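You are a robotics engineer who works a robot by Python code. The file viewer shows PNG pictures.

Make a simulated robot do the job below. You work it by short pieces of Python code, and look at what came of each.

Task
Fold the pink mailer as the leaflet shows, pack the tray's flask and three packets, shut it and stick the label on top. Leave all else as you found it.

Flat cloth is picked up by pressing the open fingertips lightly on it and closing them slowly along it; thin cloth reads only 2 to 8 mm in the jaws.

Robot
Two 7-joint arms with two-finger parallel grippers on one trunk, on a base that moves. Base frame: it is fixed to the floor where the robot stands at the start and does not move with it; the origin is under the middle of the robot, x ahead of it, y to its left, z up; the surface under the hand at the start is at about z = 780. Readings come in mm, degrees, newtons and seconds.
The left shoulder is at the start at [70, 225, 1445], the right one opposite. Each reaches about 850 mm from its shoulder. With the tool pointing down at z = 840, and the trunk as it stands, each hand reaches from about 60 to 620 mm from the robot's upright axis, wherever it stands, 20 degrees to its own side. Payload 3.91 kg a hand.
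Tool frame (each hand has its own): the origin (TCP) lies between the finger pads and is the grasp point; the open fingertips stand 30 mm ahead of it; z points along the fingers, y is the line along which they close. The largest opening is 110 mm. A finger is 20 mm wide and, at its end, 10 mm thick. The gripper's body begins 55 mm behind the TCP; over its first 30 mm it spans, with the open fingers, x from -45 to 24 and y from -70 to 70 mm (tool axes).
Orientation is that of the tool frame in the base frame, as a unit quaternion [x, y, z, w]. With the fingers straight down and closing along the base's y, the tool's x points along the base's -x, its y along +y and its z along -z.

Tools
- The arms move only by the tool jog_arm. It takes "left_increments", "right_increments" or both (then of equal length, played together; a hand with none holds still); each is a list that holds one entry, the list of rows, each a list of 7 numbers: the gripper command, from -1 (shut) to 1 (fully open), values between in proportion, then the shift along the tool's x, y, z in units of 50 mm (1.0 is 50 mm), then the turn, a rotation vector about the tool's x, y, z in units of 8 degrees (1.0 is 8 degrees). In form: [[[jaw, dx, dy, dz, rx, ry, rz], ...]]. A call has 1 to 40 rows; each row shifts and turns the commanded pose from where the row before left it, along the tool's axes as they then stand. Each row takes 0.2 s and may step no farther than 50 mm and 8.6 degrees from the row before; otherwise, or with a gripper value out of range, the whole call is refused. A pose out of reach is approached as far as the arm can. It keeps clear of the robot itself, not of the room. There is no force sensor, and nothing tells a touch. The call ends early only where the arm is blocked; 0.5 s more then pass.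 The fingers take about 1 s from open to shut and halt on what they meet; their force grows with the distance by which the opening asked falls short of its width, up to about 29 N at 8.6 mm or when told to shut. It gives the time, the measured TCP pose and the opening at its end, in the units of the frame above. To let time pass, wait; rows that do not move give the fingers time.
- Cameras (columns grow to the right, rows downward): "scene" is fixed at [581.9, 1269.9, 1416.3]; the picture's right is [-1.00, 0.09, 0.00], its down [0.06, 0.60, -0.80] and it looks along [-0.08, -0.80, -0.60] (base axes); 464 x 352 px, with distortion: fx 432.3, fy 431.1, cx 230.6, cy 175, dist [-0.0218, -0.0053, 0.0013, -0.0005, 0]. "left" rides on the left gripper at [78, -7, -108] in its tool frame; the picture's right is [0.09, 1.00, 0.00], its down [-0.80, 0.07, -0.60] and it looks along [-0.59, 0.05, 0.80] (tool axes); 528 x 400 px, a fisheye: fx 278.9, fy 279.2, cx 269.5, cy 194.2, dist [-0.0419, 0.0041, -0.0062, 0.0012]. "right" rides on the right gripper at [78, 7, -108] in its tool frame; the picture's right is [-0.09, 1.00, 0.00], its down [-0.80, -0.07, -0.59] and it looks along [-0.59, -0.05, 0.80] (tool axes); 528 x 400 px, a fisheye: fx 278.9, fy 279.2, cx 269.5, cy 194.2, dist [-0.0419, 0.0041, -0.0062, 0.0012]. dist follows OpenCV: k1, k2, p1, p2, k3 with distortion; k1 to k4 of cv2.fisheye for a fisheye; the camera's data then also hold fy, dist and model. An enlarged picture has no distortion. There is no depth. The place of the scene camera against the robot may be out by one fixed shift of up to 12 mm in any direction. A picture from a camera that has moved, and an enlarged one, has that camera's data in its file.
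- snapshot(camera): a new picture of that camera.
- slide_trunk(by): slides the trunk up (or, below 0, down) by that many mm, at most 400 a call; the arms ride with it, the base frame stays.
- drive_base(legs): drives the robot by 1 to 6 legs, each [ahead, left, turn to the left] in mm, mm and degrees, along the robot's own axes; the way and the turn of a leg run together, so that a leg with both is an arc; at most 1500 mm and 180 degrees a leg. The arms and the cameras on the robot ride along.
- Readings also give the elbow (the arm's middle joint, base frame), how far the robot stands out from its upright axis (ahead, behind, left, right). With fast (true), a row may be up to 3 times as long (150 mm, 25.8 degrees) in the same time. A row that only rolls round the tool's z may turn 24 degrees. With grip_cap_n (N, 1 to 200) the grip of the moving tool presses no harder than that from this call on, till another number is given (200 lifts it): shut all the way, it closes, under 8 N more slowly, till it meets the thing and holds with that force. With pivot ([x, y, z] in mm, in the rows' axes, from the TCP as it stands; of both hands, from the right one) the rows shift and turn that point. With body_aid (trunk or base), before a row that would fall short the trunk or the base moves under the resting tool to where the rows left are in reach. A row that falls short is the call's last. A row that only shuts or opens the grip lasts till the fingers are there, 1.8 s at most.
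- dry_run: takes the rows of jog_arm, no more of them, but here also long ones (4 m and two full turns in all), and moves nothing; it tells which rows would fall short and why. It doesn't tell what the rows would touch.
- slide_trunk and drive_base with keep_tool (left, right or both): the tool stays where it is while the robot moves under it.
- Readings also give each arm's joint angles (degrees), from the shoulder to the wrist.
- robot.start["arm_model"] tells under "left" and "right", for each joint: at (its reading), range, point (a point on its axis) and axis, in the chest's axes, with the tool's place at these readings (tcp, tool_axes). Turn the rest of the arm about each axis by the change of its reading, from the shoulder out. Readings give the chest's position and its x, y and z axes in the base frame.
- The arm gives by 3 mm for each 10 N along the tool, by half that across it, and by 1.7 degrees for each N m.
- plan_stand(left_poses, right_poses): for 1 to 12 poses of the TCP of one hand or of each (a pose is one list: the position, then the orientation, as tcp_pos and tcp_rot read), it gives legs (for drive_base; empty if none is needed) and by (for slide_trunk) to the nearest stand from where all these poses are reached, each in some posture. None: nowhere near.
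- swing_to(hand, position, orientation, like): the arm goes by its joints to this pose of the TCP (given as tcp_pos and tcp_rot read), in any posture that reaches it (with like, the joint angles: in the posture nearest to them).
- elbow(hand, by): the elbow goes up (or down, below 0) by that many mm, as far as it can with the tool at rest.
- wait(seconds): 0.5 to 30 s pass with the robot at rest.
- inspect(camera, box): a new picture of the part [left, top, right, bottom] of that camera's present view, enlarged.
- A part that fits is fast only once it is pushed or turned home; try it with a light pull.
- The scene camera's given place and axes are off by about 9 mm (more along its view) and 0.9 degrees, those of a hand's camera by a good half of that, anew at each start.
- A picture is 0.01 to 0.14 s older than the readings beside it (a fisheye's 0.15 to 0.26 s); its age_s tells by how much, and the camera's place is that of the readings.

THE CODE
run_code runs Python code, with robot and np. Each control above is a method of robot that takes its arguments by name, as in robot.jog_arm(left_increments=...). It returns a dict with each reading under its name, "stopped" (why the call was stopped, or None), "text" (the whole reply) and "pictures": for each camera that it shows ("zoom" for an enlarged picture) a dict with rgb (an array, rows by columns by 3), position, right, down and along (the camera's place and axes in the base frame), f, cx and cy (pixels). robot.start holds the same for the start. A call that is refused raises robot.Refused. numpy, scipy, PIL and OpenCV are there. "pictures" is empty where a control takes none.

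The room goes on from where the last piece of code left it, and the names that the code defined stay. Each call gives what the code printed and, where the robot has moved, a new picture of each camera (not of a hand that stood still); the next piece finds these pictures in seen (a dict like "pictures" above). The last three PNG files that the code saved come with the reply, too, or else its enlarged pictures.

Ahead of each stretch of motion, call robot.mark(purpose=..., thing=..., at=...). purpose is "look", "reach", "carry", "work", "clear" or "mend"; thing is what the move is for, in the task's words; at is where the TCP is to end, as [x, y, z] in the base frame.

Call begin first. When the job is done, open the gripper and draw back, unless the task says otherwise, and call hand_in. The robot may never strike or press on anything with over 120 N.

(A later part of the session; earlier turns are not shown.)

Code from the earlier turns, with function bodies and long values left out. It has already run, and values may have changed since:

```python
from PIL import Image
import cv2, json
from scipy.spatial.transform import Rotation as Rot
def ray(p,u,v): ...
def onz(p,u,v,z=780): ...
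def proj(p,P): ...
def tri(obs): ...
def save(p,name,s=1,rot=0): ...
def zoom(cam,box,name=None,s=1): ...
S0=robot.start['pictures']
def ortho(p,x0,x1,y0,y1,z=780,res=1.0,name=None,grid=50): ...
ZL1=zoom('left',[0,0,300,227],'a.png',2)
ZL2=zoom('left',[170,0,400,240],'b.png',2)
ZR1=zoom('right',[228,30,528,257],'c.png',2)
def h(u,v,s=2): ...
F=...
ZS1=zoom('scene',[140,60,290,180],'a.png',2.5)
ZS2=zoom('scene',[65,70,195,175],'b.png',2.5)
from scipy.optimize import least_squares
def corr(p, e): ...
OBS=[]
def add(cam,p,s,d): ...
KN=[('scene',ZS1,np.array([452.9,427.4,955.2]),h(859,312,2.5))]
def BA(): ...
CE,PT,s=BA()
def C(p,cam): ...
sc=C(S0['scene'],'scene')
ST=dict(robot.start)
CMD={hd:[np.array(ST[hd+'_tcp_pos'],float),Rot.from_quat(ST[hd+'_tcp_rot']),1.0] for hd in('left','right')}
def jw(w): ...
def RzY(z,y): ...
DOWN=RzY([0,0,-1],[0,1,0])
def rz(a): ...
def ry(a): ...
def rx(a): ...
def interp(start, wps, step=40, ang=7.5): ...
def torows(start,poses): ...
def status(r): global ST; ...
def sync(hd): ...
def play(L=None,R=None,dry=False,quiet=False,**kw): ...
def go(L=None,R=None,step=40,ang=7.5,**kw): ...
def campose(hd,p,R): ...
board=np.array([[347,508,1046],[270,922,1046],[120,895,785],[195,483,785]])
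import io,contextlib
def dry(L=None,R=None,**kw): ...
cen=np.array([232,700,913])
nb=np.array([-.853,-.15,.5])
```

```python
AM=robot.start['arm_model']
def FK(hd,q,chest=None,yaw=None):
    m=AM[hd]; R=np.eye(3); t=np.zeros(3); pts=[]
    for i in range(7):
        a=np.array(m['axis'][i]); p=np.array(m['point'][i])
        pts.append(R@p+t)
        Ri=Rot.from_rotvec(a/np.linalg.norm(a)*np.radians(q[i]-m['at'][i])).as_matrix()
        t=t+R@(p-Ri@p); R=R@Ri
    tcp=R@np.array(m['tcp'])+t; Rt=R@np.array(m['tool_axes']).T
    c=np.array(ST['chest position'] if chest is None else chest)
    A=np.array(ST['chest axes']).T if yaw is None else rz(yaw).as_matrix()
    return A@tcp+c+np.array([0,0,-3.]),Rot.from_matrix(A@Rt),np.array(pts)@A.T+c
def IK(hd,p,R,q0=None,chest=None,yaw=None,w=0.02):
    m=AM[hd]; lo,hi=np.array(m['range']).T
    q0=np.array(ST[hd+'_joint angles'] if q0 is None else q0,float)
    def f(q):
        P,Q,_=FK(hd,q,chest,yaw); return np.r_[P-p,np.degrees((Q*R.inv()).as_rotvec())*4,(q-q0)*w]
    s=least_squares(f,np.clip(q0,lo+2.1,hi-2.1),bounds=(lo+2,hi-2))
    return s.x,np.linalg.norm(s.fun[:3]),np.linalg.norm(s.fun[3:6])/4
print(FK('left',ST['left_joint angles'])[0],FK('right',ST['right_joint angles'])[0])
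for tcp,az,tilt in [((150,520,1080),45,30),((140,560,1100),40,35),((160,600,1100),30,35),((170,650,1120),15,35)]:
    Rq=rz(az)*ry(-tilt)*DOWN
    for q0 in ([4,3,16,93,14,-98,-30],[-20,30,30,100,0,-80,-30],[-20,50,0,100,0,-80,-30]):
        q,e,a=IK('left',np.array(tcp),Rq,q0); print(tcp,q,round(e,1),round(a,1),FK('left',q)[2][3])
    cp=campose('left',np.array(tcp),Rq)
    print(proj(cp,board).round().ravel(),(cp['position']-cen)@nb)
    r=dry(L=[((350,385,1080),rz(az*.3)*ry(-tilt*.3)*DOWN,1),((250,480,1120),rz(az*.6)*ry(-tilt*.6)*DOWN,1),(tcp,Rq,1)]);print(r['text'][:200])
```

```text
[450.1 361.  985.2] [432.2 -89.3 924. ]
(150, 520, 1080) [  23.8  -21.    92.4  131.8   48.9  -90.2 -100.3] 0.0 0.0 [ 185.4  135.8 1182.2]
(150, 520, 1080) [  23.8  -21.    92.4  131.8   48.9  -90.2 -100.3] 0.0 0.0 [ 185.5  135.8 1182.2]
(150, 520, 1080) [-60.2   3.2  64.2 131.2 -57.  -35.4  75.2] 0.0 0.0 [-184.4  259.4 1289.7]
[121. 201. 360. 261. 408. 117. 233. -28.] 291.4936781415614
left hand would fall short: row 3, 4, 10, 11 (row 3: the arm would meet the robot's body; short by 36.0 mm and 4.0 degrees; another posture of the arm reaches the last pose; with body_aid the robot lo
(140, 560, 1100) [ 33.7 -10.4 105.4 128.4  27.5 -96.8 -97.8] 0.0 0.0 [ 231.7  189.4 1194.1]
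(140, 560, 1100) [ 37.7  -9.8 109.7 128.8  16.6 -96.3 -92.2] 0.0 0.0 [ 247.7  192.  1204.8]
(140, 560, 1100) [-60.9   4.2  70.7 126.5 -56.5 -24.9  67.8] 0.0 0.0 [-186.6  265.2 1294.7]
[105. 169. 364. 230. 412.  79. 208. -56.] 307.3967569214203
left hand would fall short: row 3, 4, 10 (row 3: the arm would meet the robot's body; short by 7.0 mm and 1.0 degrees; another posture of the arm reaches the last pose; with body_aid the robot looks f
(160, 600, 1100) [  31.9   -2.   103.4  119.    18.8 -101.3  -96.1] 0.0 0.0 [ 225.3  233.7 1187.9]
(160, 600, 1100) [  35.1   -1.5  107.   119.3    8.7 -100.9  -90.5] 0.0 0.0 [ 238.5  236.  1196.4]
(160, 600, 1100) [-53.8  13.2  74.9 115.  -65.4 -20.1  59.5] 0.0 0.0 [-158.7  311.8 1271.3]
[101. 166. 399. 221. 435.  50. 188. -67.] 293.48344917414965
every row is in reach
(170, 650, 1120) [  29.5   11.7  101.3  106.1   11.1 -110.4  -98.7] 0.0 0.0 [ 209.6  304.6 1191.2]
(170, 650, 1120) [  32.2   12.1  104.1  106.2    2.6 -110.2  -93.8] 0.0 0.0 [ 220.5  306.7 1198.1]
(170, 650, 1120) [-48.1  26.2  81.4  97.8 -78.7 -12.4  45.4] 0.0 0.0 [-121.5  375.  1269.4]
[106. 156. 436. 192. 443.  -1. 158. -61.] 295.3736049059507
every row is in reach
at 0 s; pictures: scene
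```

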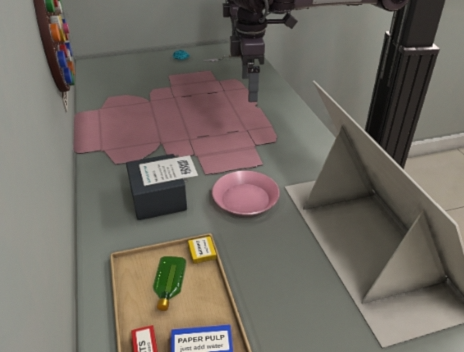

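```python
az,tilt=30,38
W=[((350,385,1100),rz(az*.3)*ry(-tilt*.3)*DOWN,1),((255,480,1140),rz(az*.6)*ry(-tilt*.6)*DOWN,1),((160,600,1105),rz(az)*ry(-tilt)*DOWN,1)]
r=dry(L=W);print(r['text'])
if 'every row' in r['text']:
    robot.mark(purpose='look',thing='leaflet',at=[160,600,1105])
    r=go(L=W)
```

```text
left hand would fall short: row 3, 4 (row 3: the arm would meet the robot's body; short by 27.0 mm and 3.0 degrees; another posture of the arm reaches the last pose; with body_aid the robot looks for a place from which the rows are in reach)
at 0 s; pictures: scene
```

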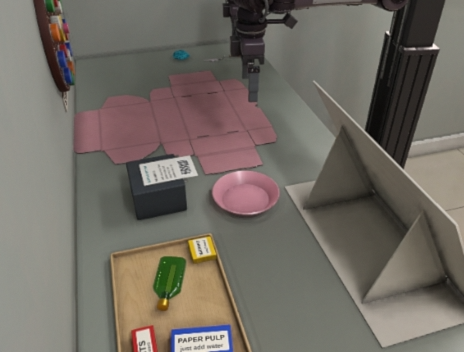

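```python
for W in ([((420,420,1100),rz(0)*ry(-8)*DOWN,1),((300,540,1150),rz(12)*ry(-20)*DOWN,1),((160,600,1105),rz(30)*ry(-38)*DOWN,1)],
          [((350,385,1080),rz(9)*ry(-10.5)*DOWN,1),((250,480,1120),rz(18)*ry(-21)*DOWN,1),((160,600,1100),rz(30)*ry(-35)*DOWN,1)]):
    r=dry(L=W);print(r['text'])
    if 'every row' in r['text']:
        robot.mark(purpose='look',thing='leaflet',at=list(W[-1][0]))
        r=go(L=W); break
```

```text
every row is in reach
left [ 163.4  597.6 1102.3] err [ 3.4 -2.4 -2.7] [-0.2 -0.   0.1] w 110.0 J [  32   -2  103  119   31 -102 -107]
right [434.1 -88.3 924.3] err [-0.1  0.4  0.5] [-0.1  0.   0. ] w 110.2 J [  1  -1 -22  87   8 -88  14]
t 3.7 stopped None base [1.6, -3.6, -0.1] chest [4.4, 1.8, 1445.6]
at 4 s; pictures: scene, left
```

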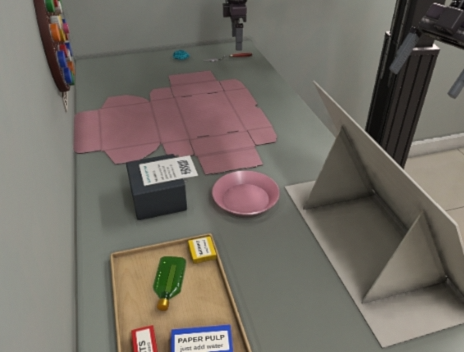

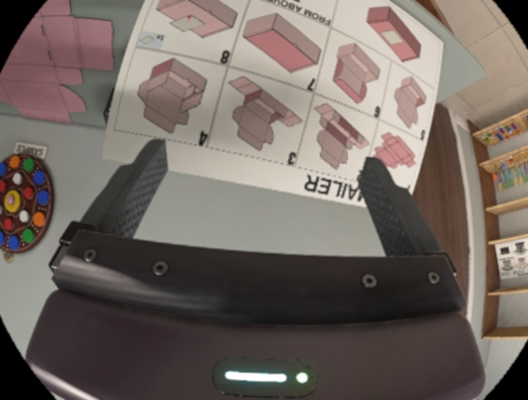

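```python
LF={}
for n,b in (('a',[290,60,440,210]),('b',[110,30,320,190]),('c',[110,0,460,200])):
    p=zoom('left',b); LF[n]=p; save(p,n+'.png',2,180)
```

```text
at 4 s; pictures: a.png, b.png, c.png
```

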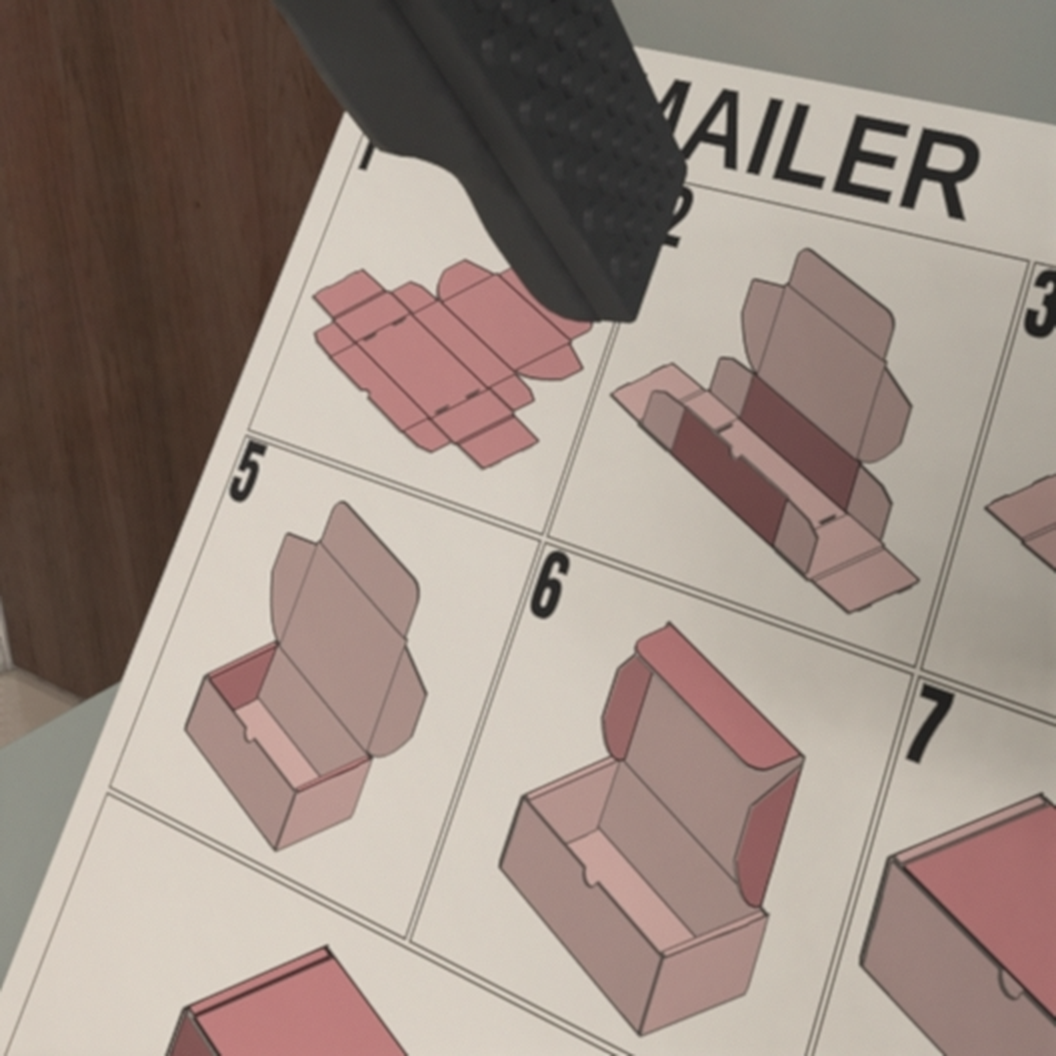

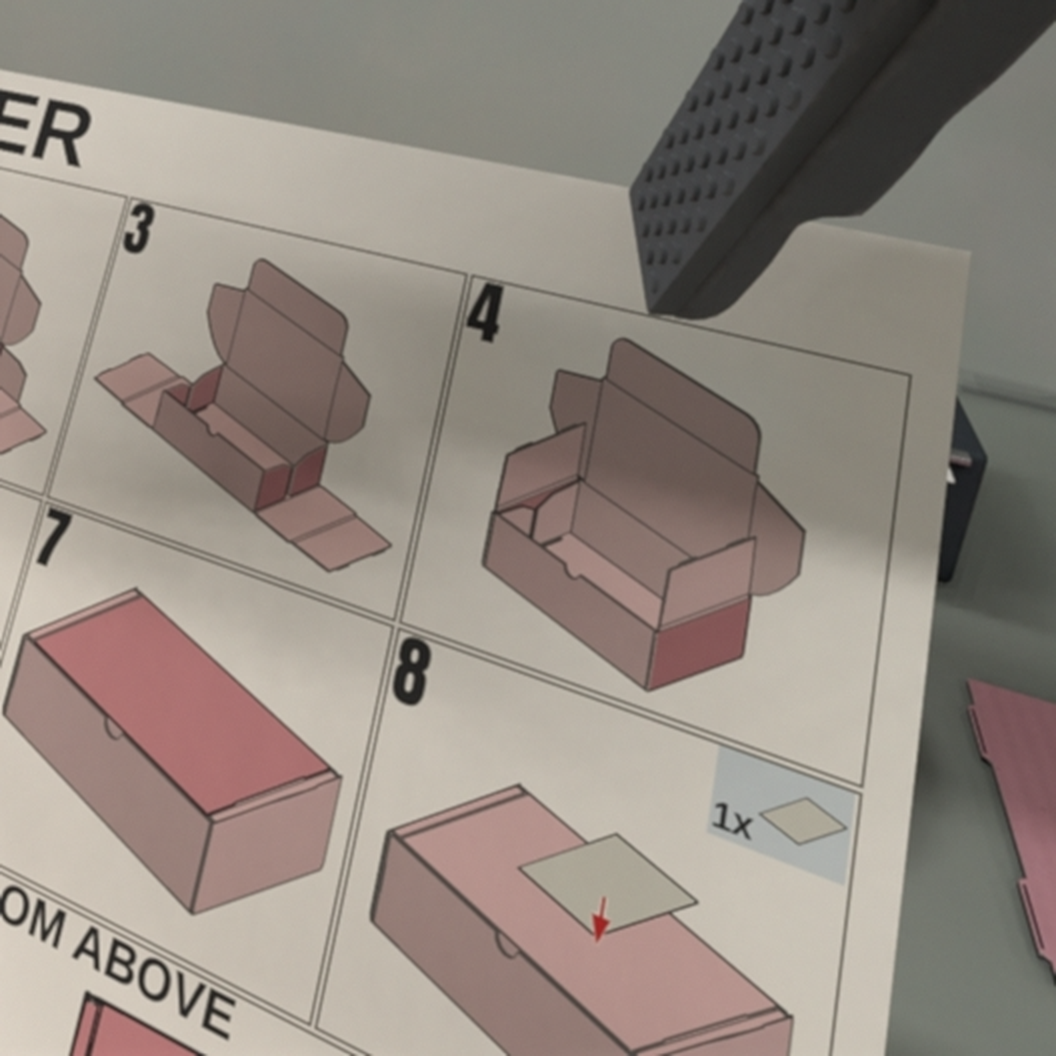

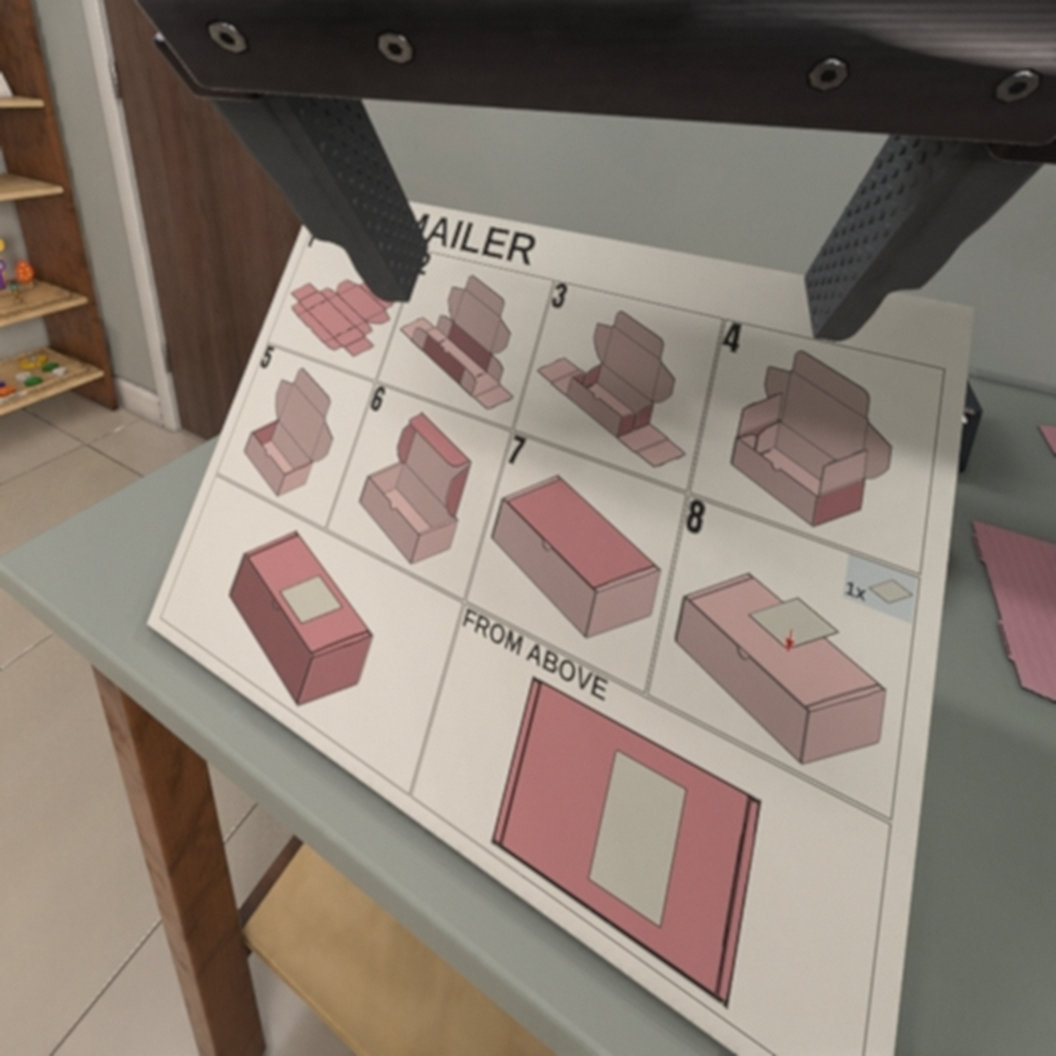

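```python
im=LF['c']['rgb'][::-1,::-1]
src=np.float32([[534,679],[760,799],[728,1005],[493,842]])/2
H=cv2.getPerspectiveTransform(src,np.float32([[100,100],[100+251*2,100],[100+251*2,100+152*2],[100,100+152*2]]))
Image.fromarray(cv2.warpPerspective(np.ascontiguousarray(im),H,(700,520),flags=cv2.INTER_CUBIC)).save('a.png')
print(cv2.perspectiveTransform(np.float32([[[619,750],[686,789],[660,927],[590,881]]])/2,H)[0]/2-50)
ZL3=zoom('left',[0,0,130,130]); save(ZL3,'b.png',2,180)
ZS3=zoom('scene',[195,85,285,185],'c.png',2.2)
```

```text
[[110.6  20.8]
 [183.3  22.4]
 [182.7 131.7]
 [109.4 132.3]]
at 4 s; pictures: a.png, b.png, c.png
```

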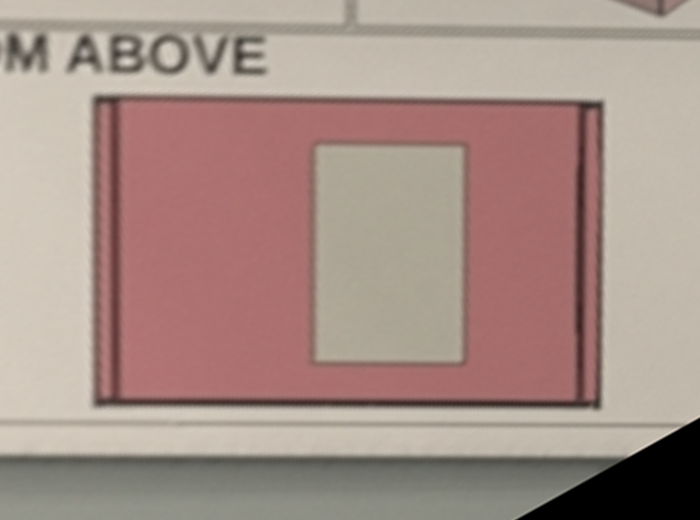

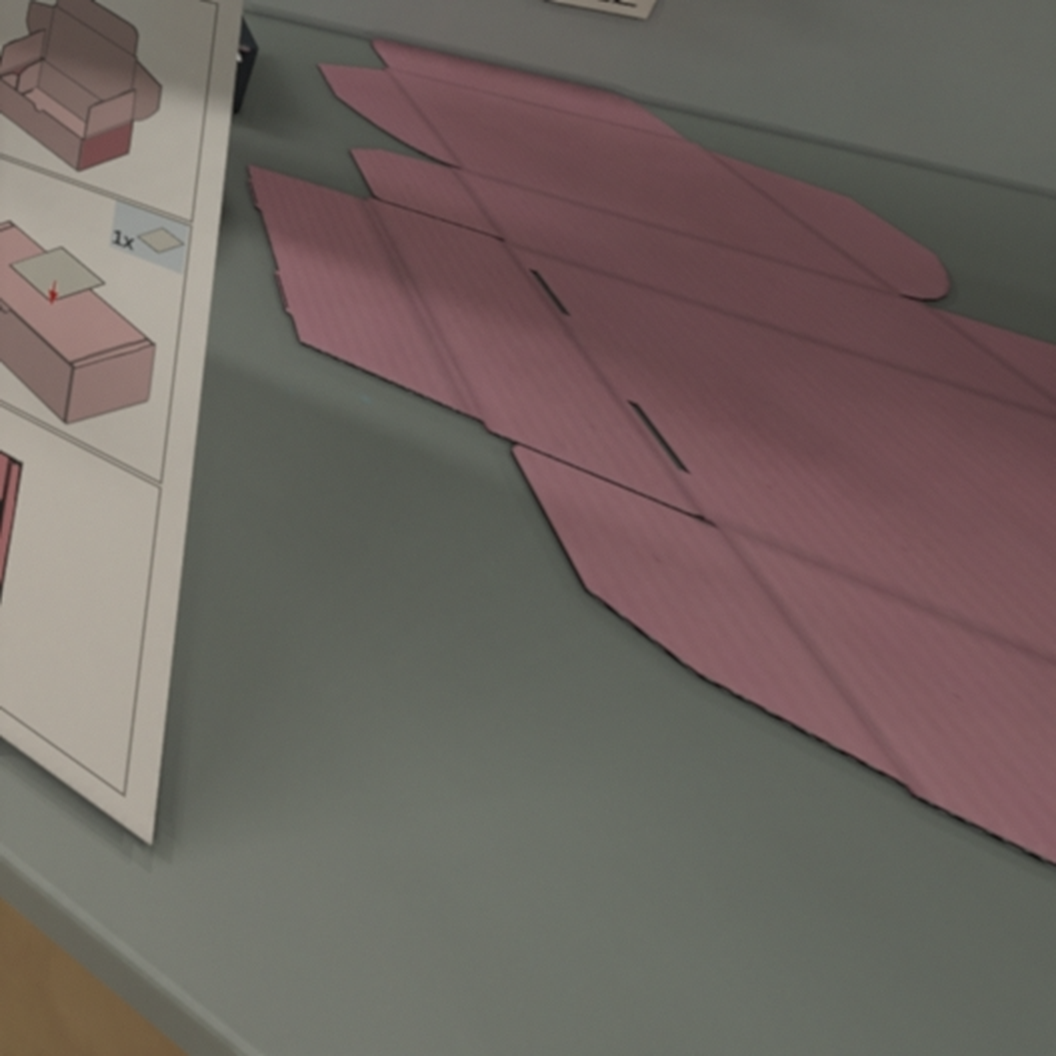

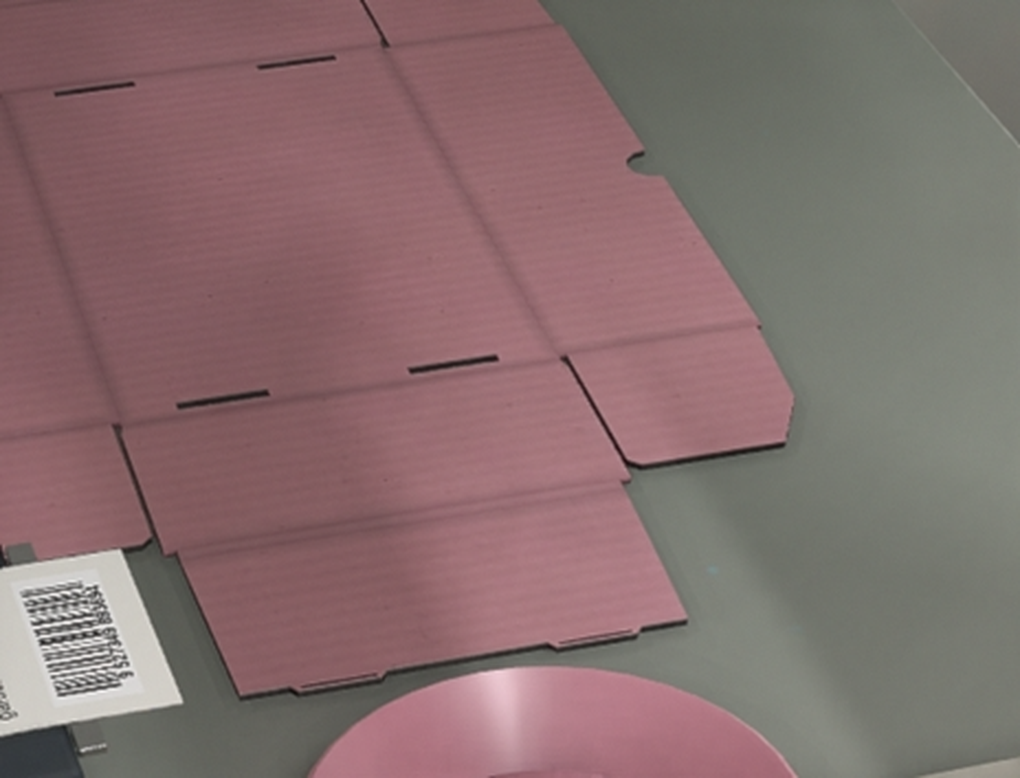

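```python
sl=np.array([PT[k] for k in PT if k[0]=='s']); O=sl.mean(0)
d=(PT['iw+f']+PT['iw+b']-PT['iw-f']-PT['iw-b']); TH=np.degrees(np.arctan2(d[1],d[0]))-90
print(O,TH)
BF={'O':O.copy(),'TH':TH}
def B(u,v,z=0): return BF['O']+rz(BF['TH']).apply([u,v,z])
def Bi(P): return rz(-BF['TH']).apply(np.array(P)-BF['O'])
def orthoB(p,u0,u1,v0,v1,z=0,res=.5,name=None,grid=50):
    us=np.arange(u1,u0,-res); vs=np.arange(v1,v0,-res)
    U,V=np.meshgrid(us,vs,indexing='ij')
    P=BF['O']+rz(BF['TH']).apply(np.stack([U.ravel(),V.ravel(),np.full(U.size,z)],1))
    uv=proj(p,P).astype(np.float32)
    im=np.ascontiguousarray(cv2.remap(p['rgb'],uv[:,0].reshape(U.shape),uv[:,1].reshape(U.shape),cv2.INTER_CUBIC))
    if grid:
        for x in range(int(np.ceil(u0/grid))*grid,int(u1),grid):
            r=int(round((u1-x)/res))
            if r<im.shape[0]: im[r,::6]=(255,255,0); cv2.putText(im,str(x),(2,r-2),0,0.4,(255,255,0),1)
        for y in range(int(np.ceil(v0/grid))*grid,int(v1),grid):
            c=int(round((v1-y)/res))
            if c<im.shape[1]: im[::6,c]=(255,255,0); cv2.putText(im,str(y),(c+2,12),0,0.4,(255,255,0),1)
    if name: Image.fromarray(im).save(name)
    return im
for k,v in PT.items(): print(k,Bi(v))
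ZS4=zoom('scene',[150,60,290,180])
orthoB(C(ZS4,'scene'),-180,180,-300,300,name='a.png')
orthoB(C(ZS2,'scene'),50,420,-250,250,name='b.png')
orthoB(C(ZL3,'left'),-180,420,-200,300,name='c.png')
```

```text
[544.5 159.6 780.7] 9.935288784235652
e+1 [-151.   172.5    0. ]
e+2 [-138.8  197.6    0. ]
e-1 [-150.9 -173.9    0. ]
e-2 [-138.5 -197.     0. ]
fw+ [-156.   122.9    0. ]
fw- [-155.9 -122.5    0. ]
iw+b [ 73.1 285.3   0. ]
iw+f [-73.5 285.4   0. ]
iw-b [  73.5 -283.2    0. ]
iw-f [ -73.9 -283.     0. ]
notch+ [-156.7   11.1    0. ]
notch- [-156.1  -10.5    0. ]
s+b0 [ 26.  119.5   0. ]
s+b1 [ 57.7 119.3   0. ]
s+f0 [-58.1 119.5   0. ]
s+f1 [-26.  119.3   0. ]
s-b0 [  25.9 -118.8    0. ]
s-b1 [  58.1 -120.2    0. ]
s-f0 [ -57.7 -119.2    0. ]
s-f1 [ -26.  -119.5    0. ]
at 4 s; pictures: a.png, b.png, c.png
```

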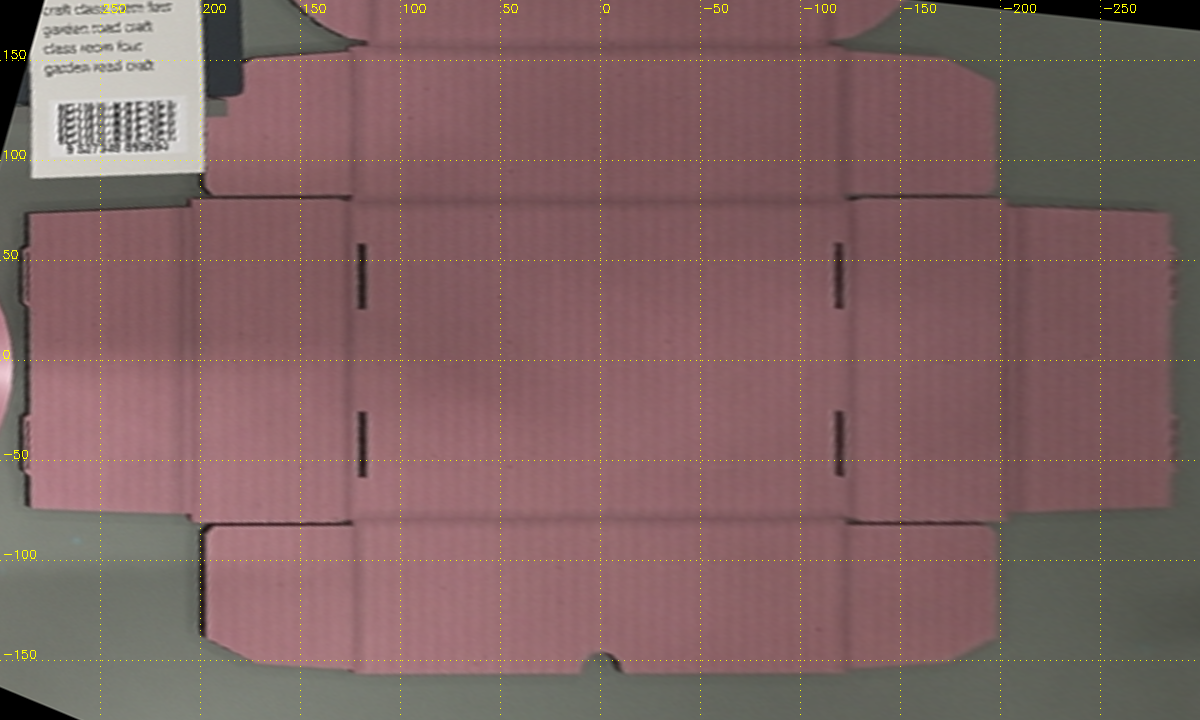

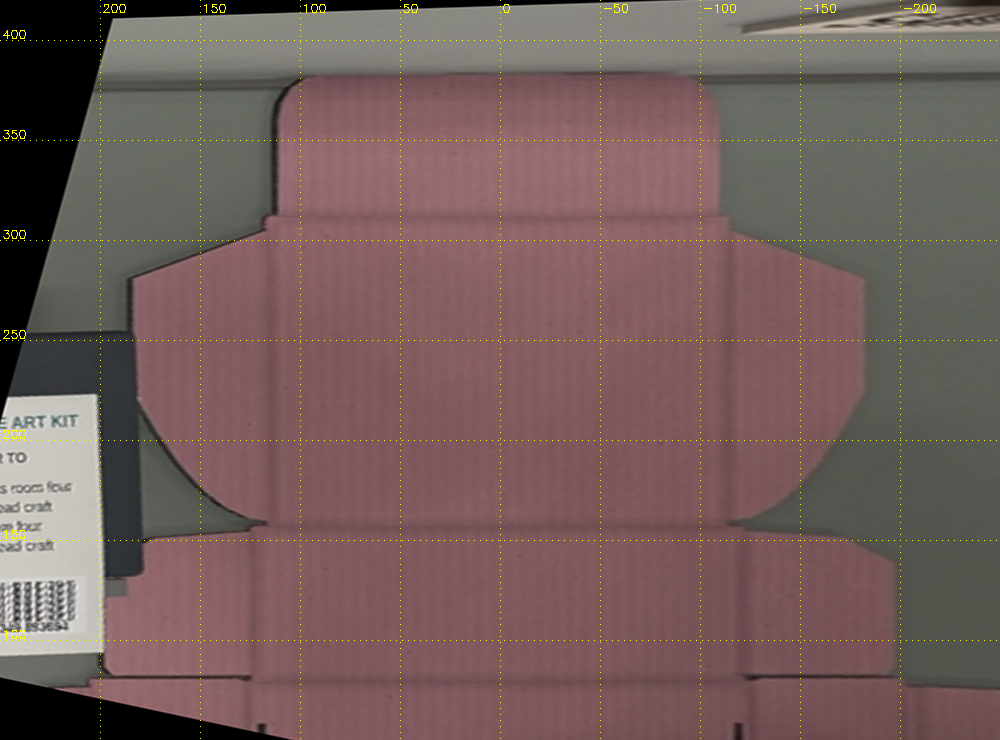

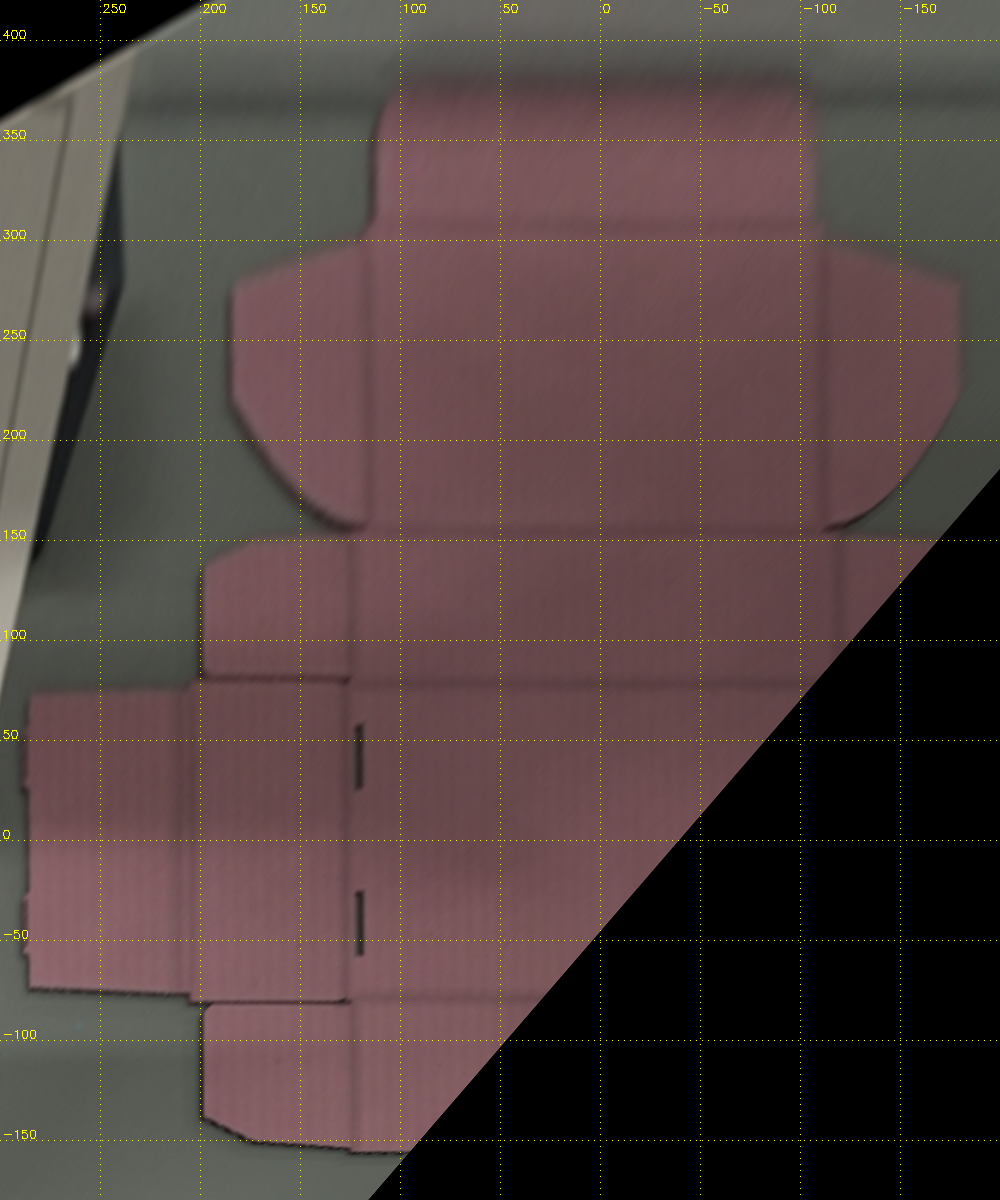

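```python
sc=C(seen['scene'],'scene') if 'scene' in seen else sc
orthoB(sc,-350,420,-550,850,z=-2,res=1.2,name='a.png',grid=100)
zr=C(ZR1,'right'); zl=C(ZL1,'left'); lc=C(LF['c'],'left')
print('edge',Bi(onz(zr,*h(0,408),778)),Bi(onz(zr,*h(900,0),778)),Bi(onz(zl,*h(0,172),778)),Bi(onz(zl,*h(820,5),778)))
def hr(u,v): return h(1055-u,1055-v)
print('table left',Bi(onz(lc,*hr(0,572),778)),Bi(onz(lc,*hr(215,440),778)),Bi(onz(lc,*hr(690,1050),778)))
for z in (150,200,250,300,400,500): print(z,'shelf',Bi(onz(lc,*hr(247,940),z)),Bi(onz(lc,*hr(385,1055),z)),Bi(onz(lc,*hr(305,845),z)),'base',onz(zr,*h(470,0),z),onz(zr,*h(435,210),z),onz(zr,*h(38,390),z))
print('cam',Bi(lc['position']))
ZT=zoom('scene',[100,225,260,352],'b.png',2.2)
ZD=zoom('scene',[115,145,215,225],'c.png',2.2)
```

```text
edge [-300.4 -248.5   -2.7] [-302.9   45.4   -2.7] [-299.8 -128.    -2.7] [-304.   185.5   -2.7]
table left [-312.5  928.6   -2.7] [-163.1  941.9   -2.7] [-290.   442.7   -2.7]
150 shelf [-227.3  915.5 -630.7] [-215.7  716.1 -630.7] [-145.4  925.7 -630.7] base [-93.6 286.7 150. ] [ 26.5 287.2 150. ] [ 118.9 -215.5  150. ]
200 shelf [-236.7  891.8 -580.7] [-225.6  702.6 -580.7] [-158.8  901.5 -580.7] base [-68.1 265.9 200. ] [ 45.2 266.4 200. ] [ 132.3 -207.9  200. ]
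250 shelf [-246.   868.2 -530.7] [-235.5  689.1 -530.7] [-172.3  877.4 -530.7] base [-42.6 245.1 250. ] [ 63.9 245.6 250. ] [ 145.8 -200.3  250. ]
300 shelf [-255.3  844.6 -480.7] [-245.4  675.6 -480.7] [-185.8  853.3 -480.7] base [-17.2 224.3 300. ] [ 82.6 224.8 300. ] [ 159.3 -192.8  300. ]
400 shelf [-273.9  797.4 -380.7] [-265.2  648.6 -380.7] [-212.7  805.  -380.7] base [ 33.8 182.8 400. ] [120.  183.2 400. ] [ 186.3 -177.6  400. ]
500 shelf [-292.5  750.1 -280.7] [-285.   621.6 -280.7] [-239.7  756.7 -280.7] base [ 84.8 141.2 500. ] [157.4 141.5 500. ] [ 213.2 -162.5  500. ]
cam [-410.7  450.3  354.1]
at 4 s; pictures: a.png, b.png, c.png
```

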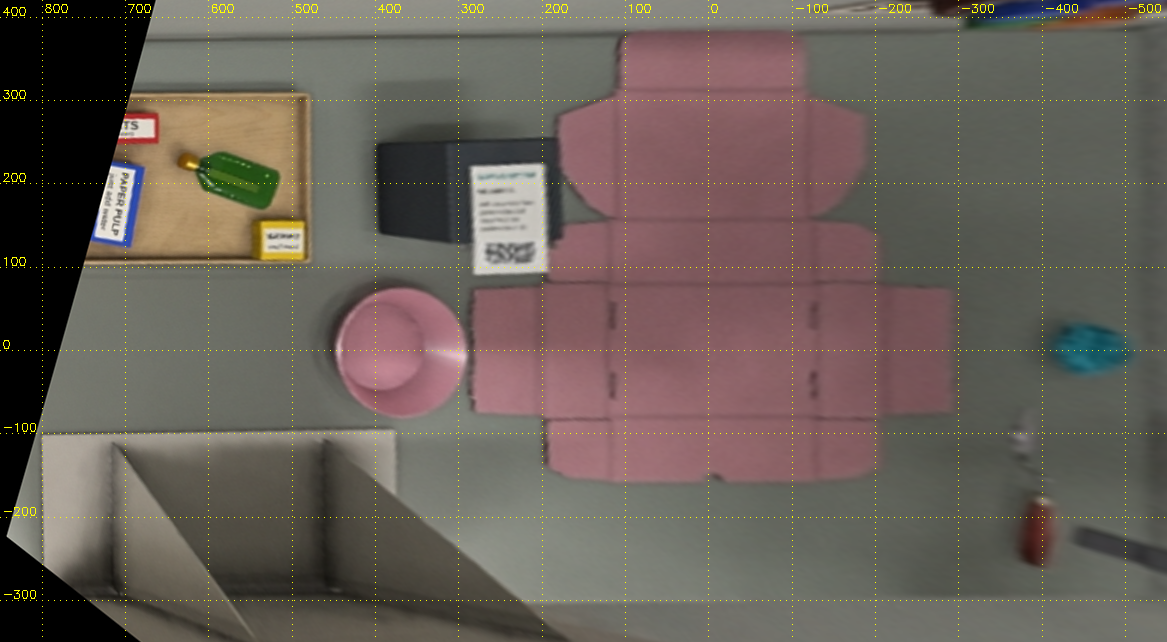

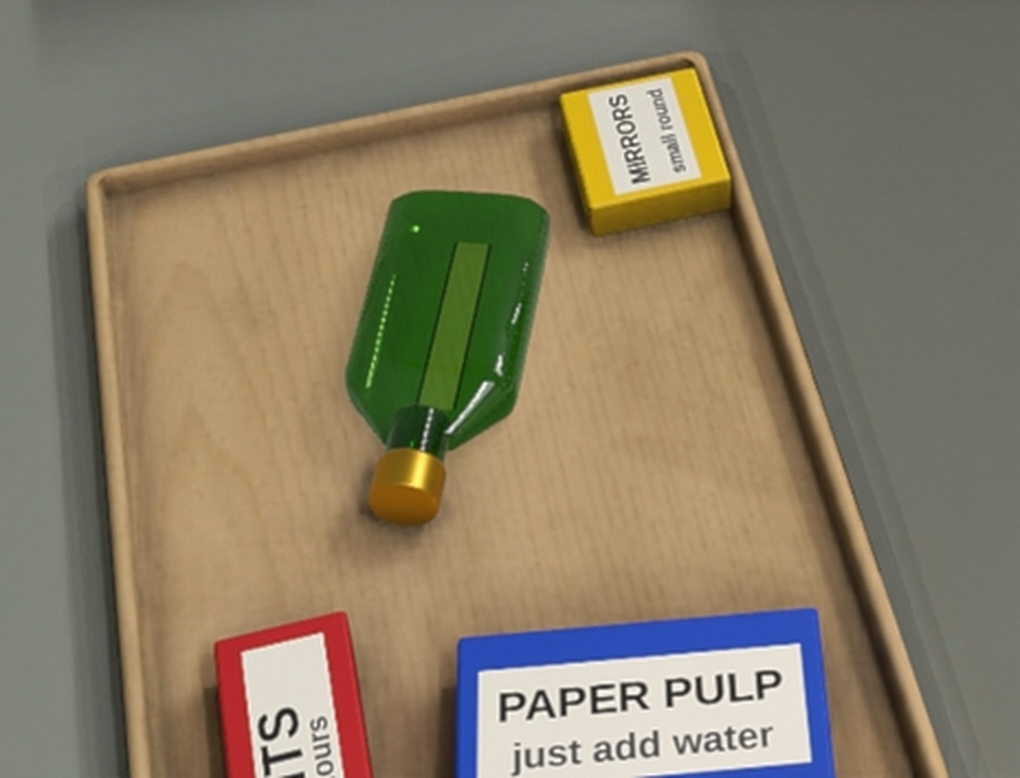

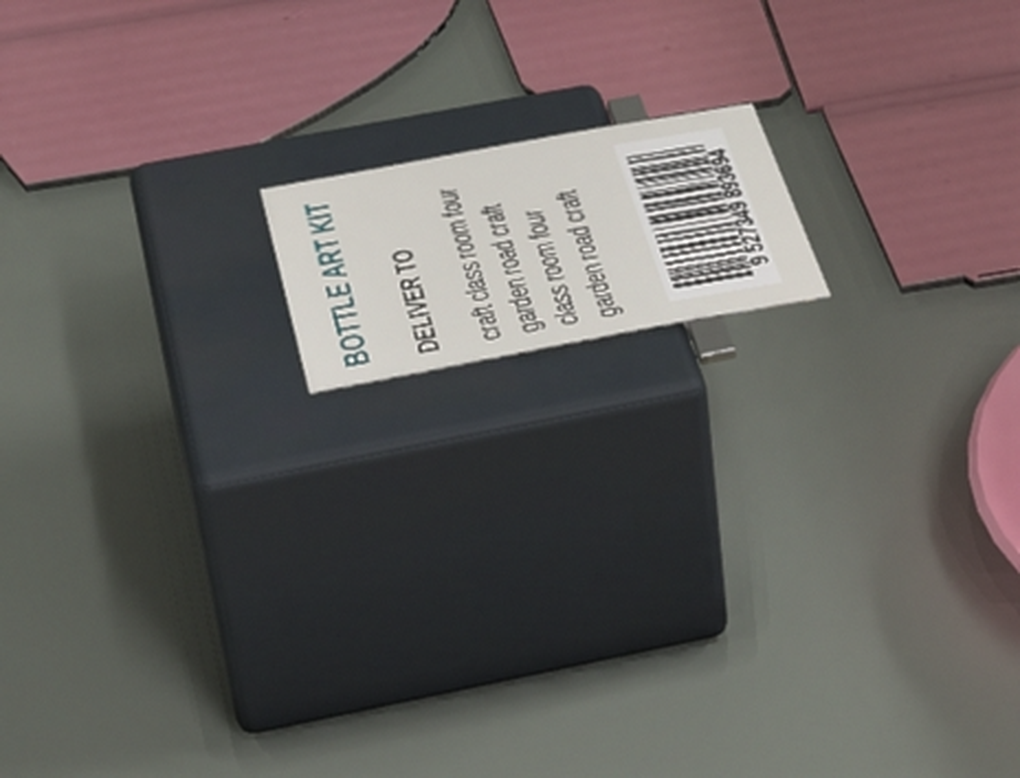

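```python
def RB(yaw=0,tu=0,tv=0):
    # tool down in box axes, yaw about vertical, then fingers pointed toward +u by tu and toward +v by tv (deg)
    return rz(BF['TH'])*rx(tv)*ry(-tu)*rz(yaw)*DOWN
for dz in (-170,-220):
    ch=B(-522,0); ch[2]=1445+dz
    for hd,p,R in [('right',(20,-60,30),RB()),('left',(-115,75,28),RB(-90)),('left',(-10,75,90),RB(-90)),('left',(115,160,28),RB()),('left',(30,123,60),RB(0,20)),('left',(0,245,28),RB())]:
        q,e,a=IK(hd,B(*p),R,[20,10,0,70,0,-90,0],ch,BF['TH']); print(dz,hd,p,q,round(e,1),round(a,1),Bi(FK(hd,q,ch,BF['TH'])[2][3]))
W=[((300,540,1150),rz(8)*ry(-20)*DOWN,1),((420,400,1100),rz(-25)*ry(-5)*DOWN,1),((410,110,930),rz(-90)*DOWN,jw(92))]
print(dry(L=W)['text'])
```

```text
-170 right (20, -60, 30) [ 23.4  -8.2 -18.8  67.1   7.1 -92.   13.3] 0.0 0.0 [-320.6 -176.8  230.7]
-170 left (-115, 75, 28) [ -1.3  -4.7 -13.4  96.9 -34.9 -98.3 -42. ] 0.0 0.0 [-442.6  195.   195.9]
-170 left (-10, 75, 90) [  18.5  -10.9   -6.3   82.4  -33.8 -104.8  -47.5] 0.0 0.0 [-343.3  165.1  222.5]
-170 left (115, 160, 28) [ 43.2  -4.7  -4.5  38.4   1.7 -81.9   4.8] 0.0 0.0 [-236.6  198.   291.2]
-170 left (30, 123, 60) [ 11.3   1.3 -18.2  88.5   7.9 -79.9  10.5] 0.0 0.0 [-378.3  224.8  204.5]
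-170 left (0, 245, 28) [ 14.7   0.6   2.8  80.   -0.8 -94.9  -2.1] 0.0 0.0 [-360.   228.3  210.1]
-220 right (20, -60, 30) [ 24.1  -7.7 -19.3  74.4   6.5 -99.8  14.3] 0.0 0.0 [-317.5 -179.1  181.9]
-220 left (-115, 75, 28) [  -1.6   -8.1  -12.8  104.1  -29.8 -106.6  -48.4] 0.0 0.0 [-444.5  177.5  148. ]
-220 left (-10, 75, 90) [  19.8  -13.8   -5.4   88.1  -29.8 -112.5  -52.1] 0.0 0.0 [-338.2  150.6  178.2]
-220 left (115, 160, 28) [ 41.4  -4.4  -5.   49.3   1.9 -91.1   4.7] 0.0 0.0 [-243.2  199.2  234.2]
-220 left (30, 123, 60) [ 13.1   1.9 -18.2  94.6   6.7 -87.6  11.6] 0.0 0.0 [-369.1  227.8  157.1]
-220 left (0, 245, 28) [  15.7    0.7    2.5   86.8    0.1 -102.6   -2.7] 0.0 0.0 [-355.3  228.6  161.7]
every row is in reach
at 4 s; pictures: scene
```

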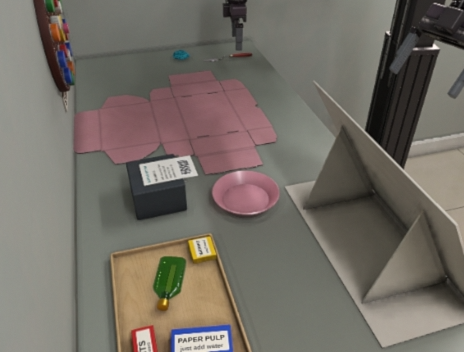

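```python
robot.mark(purpose='reach',thing='pink mailer, front wall',at=B(-115,75,150).tolist())
sync('left'); r=go(L=W,quiet=True)
r=robot.drive_base(legs=[[34,70,10.0]]); print(r['stopped'],r['robot x, y, heading'],r['stands out'])
r=robot.slide_trunk(by=-160,keep_tool='both'); ST=r; sync('left'); sync('right'); status(r)
print(Bi(r['left_tcp_pos']),Bi(r['right_tcp_pos']),Bi(r['chest position']))
```

```text
None [27.9, 68.5, 10.0] [480.0, 265.0, 288.0, 282.0]
left [408.8 251.6 935.2] err [0. 0. 0.] [0. 0. 0.] w 92.0 J [ -5   1 -16 103  -8 -98 -65]
right [471.9  60.  925.2] err [0. 0. 0.] [0. 0. 0.] w 110.2 J [  2   0 -23  95   9 -96  14]
t 10.8 stopped None base [27.8, 68.2, 10.0] chest [31.4, 72.7, 1396.0]
[-117.8  114.   154.5] [-88.7 -85.6 144.5] [-520.4    2.9  615.3]
at 11 s; pictures: scene, right, left
```

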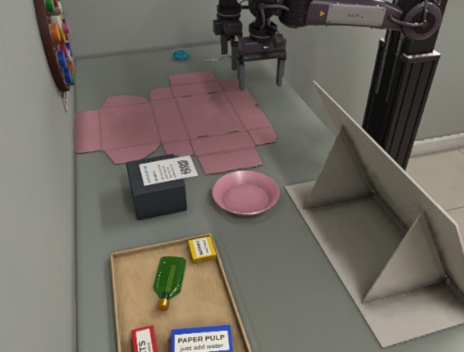

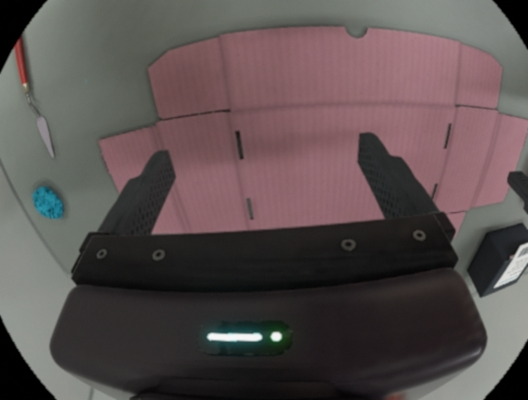

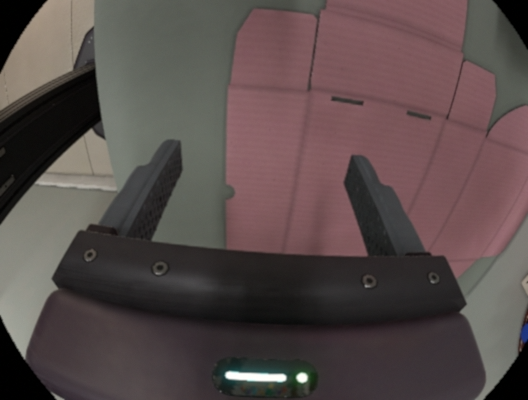

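```python
print(r['text'])
ZL4=zoom('left',[190,0,480,230]); ZR4=zoom('right',[130,10,490,240])
orthoB(C(ZL4,'left'),-180,120,-50,250,res=.3,name='a.png')
orthoB(C(ZR4,'right'),-180,120,-220,200,res=.35,name='b.png')
```

```text
clock: 10.8
left_tcp_pos: [408.8, 251.6, 935.2]
left_tcp_rot: [0.643, 0.766, 0.002, 0.001]
left_grip_width: 92.0
left_joint angles: [-5.4, 0.6, -16.5, 103.1, -8.4, -97.5, -65.2]
left_elbow: [51.6, 301.8, 1095.2]
right_tcp_pos: [471.9, 60.0, 925.2]
right_tcp_rot: [-0.087, 0.996, 0.001, -0.001]
right_grip_width: 110.2
right_joint angles: [1.6, 0.4, -23.0, 94.9, 8.9, -96.2, 14.2]
right_elbow: [167.5, -127.7, 1097.8]
right hand out of reach, approached as far as the arm can: row 1
trunk travel left (down, up): [-890.0, 50.0]
robot x, y, heading: [27.8, 68.2, 10.0]
stands out: [480.0, 265.0, 283.0, 286.0]
chest position: [31.4, 72.7, 1396.0]
chest axes: [[0.9849, 0.1733, -0.0027], [-0.1733, 0.9849, -0.0001], [0.0026, 0.0005, 1.0]]
at 11 s; pictures: a.png, b.png
```

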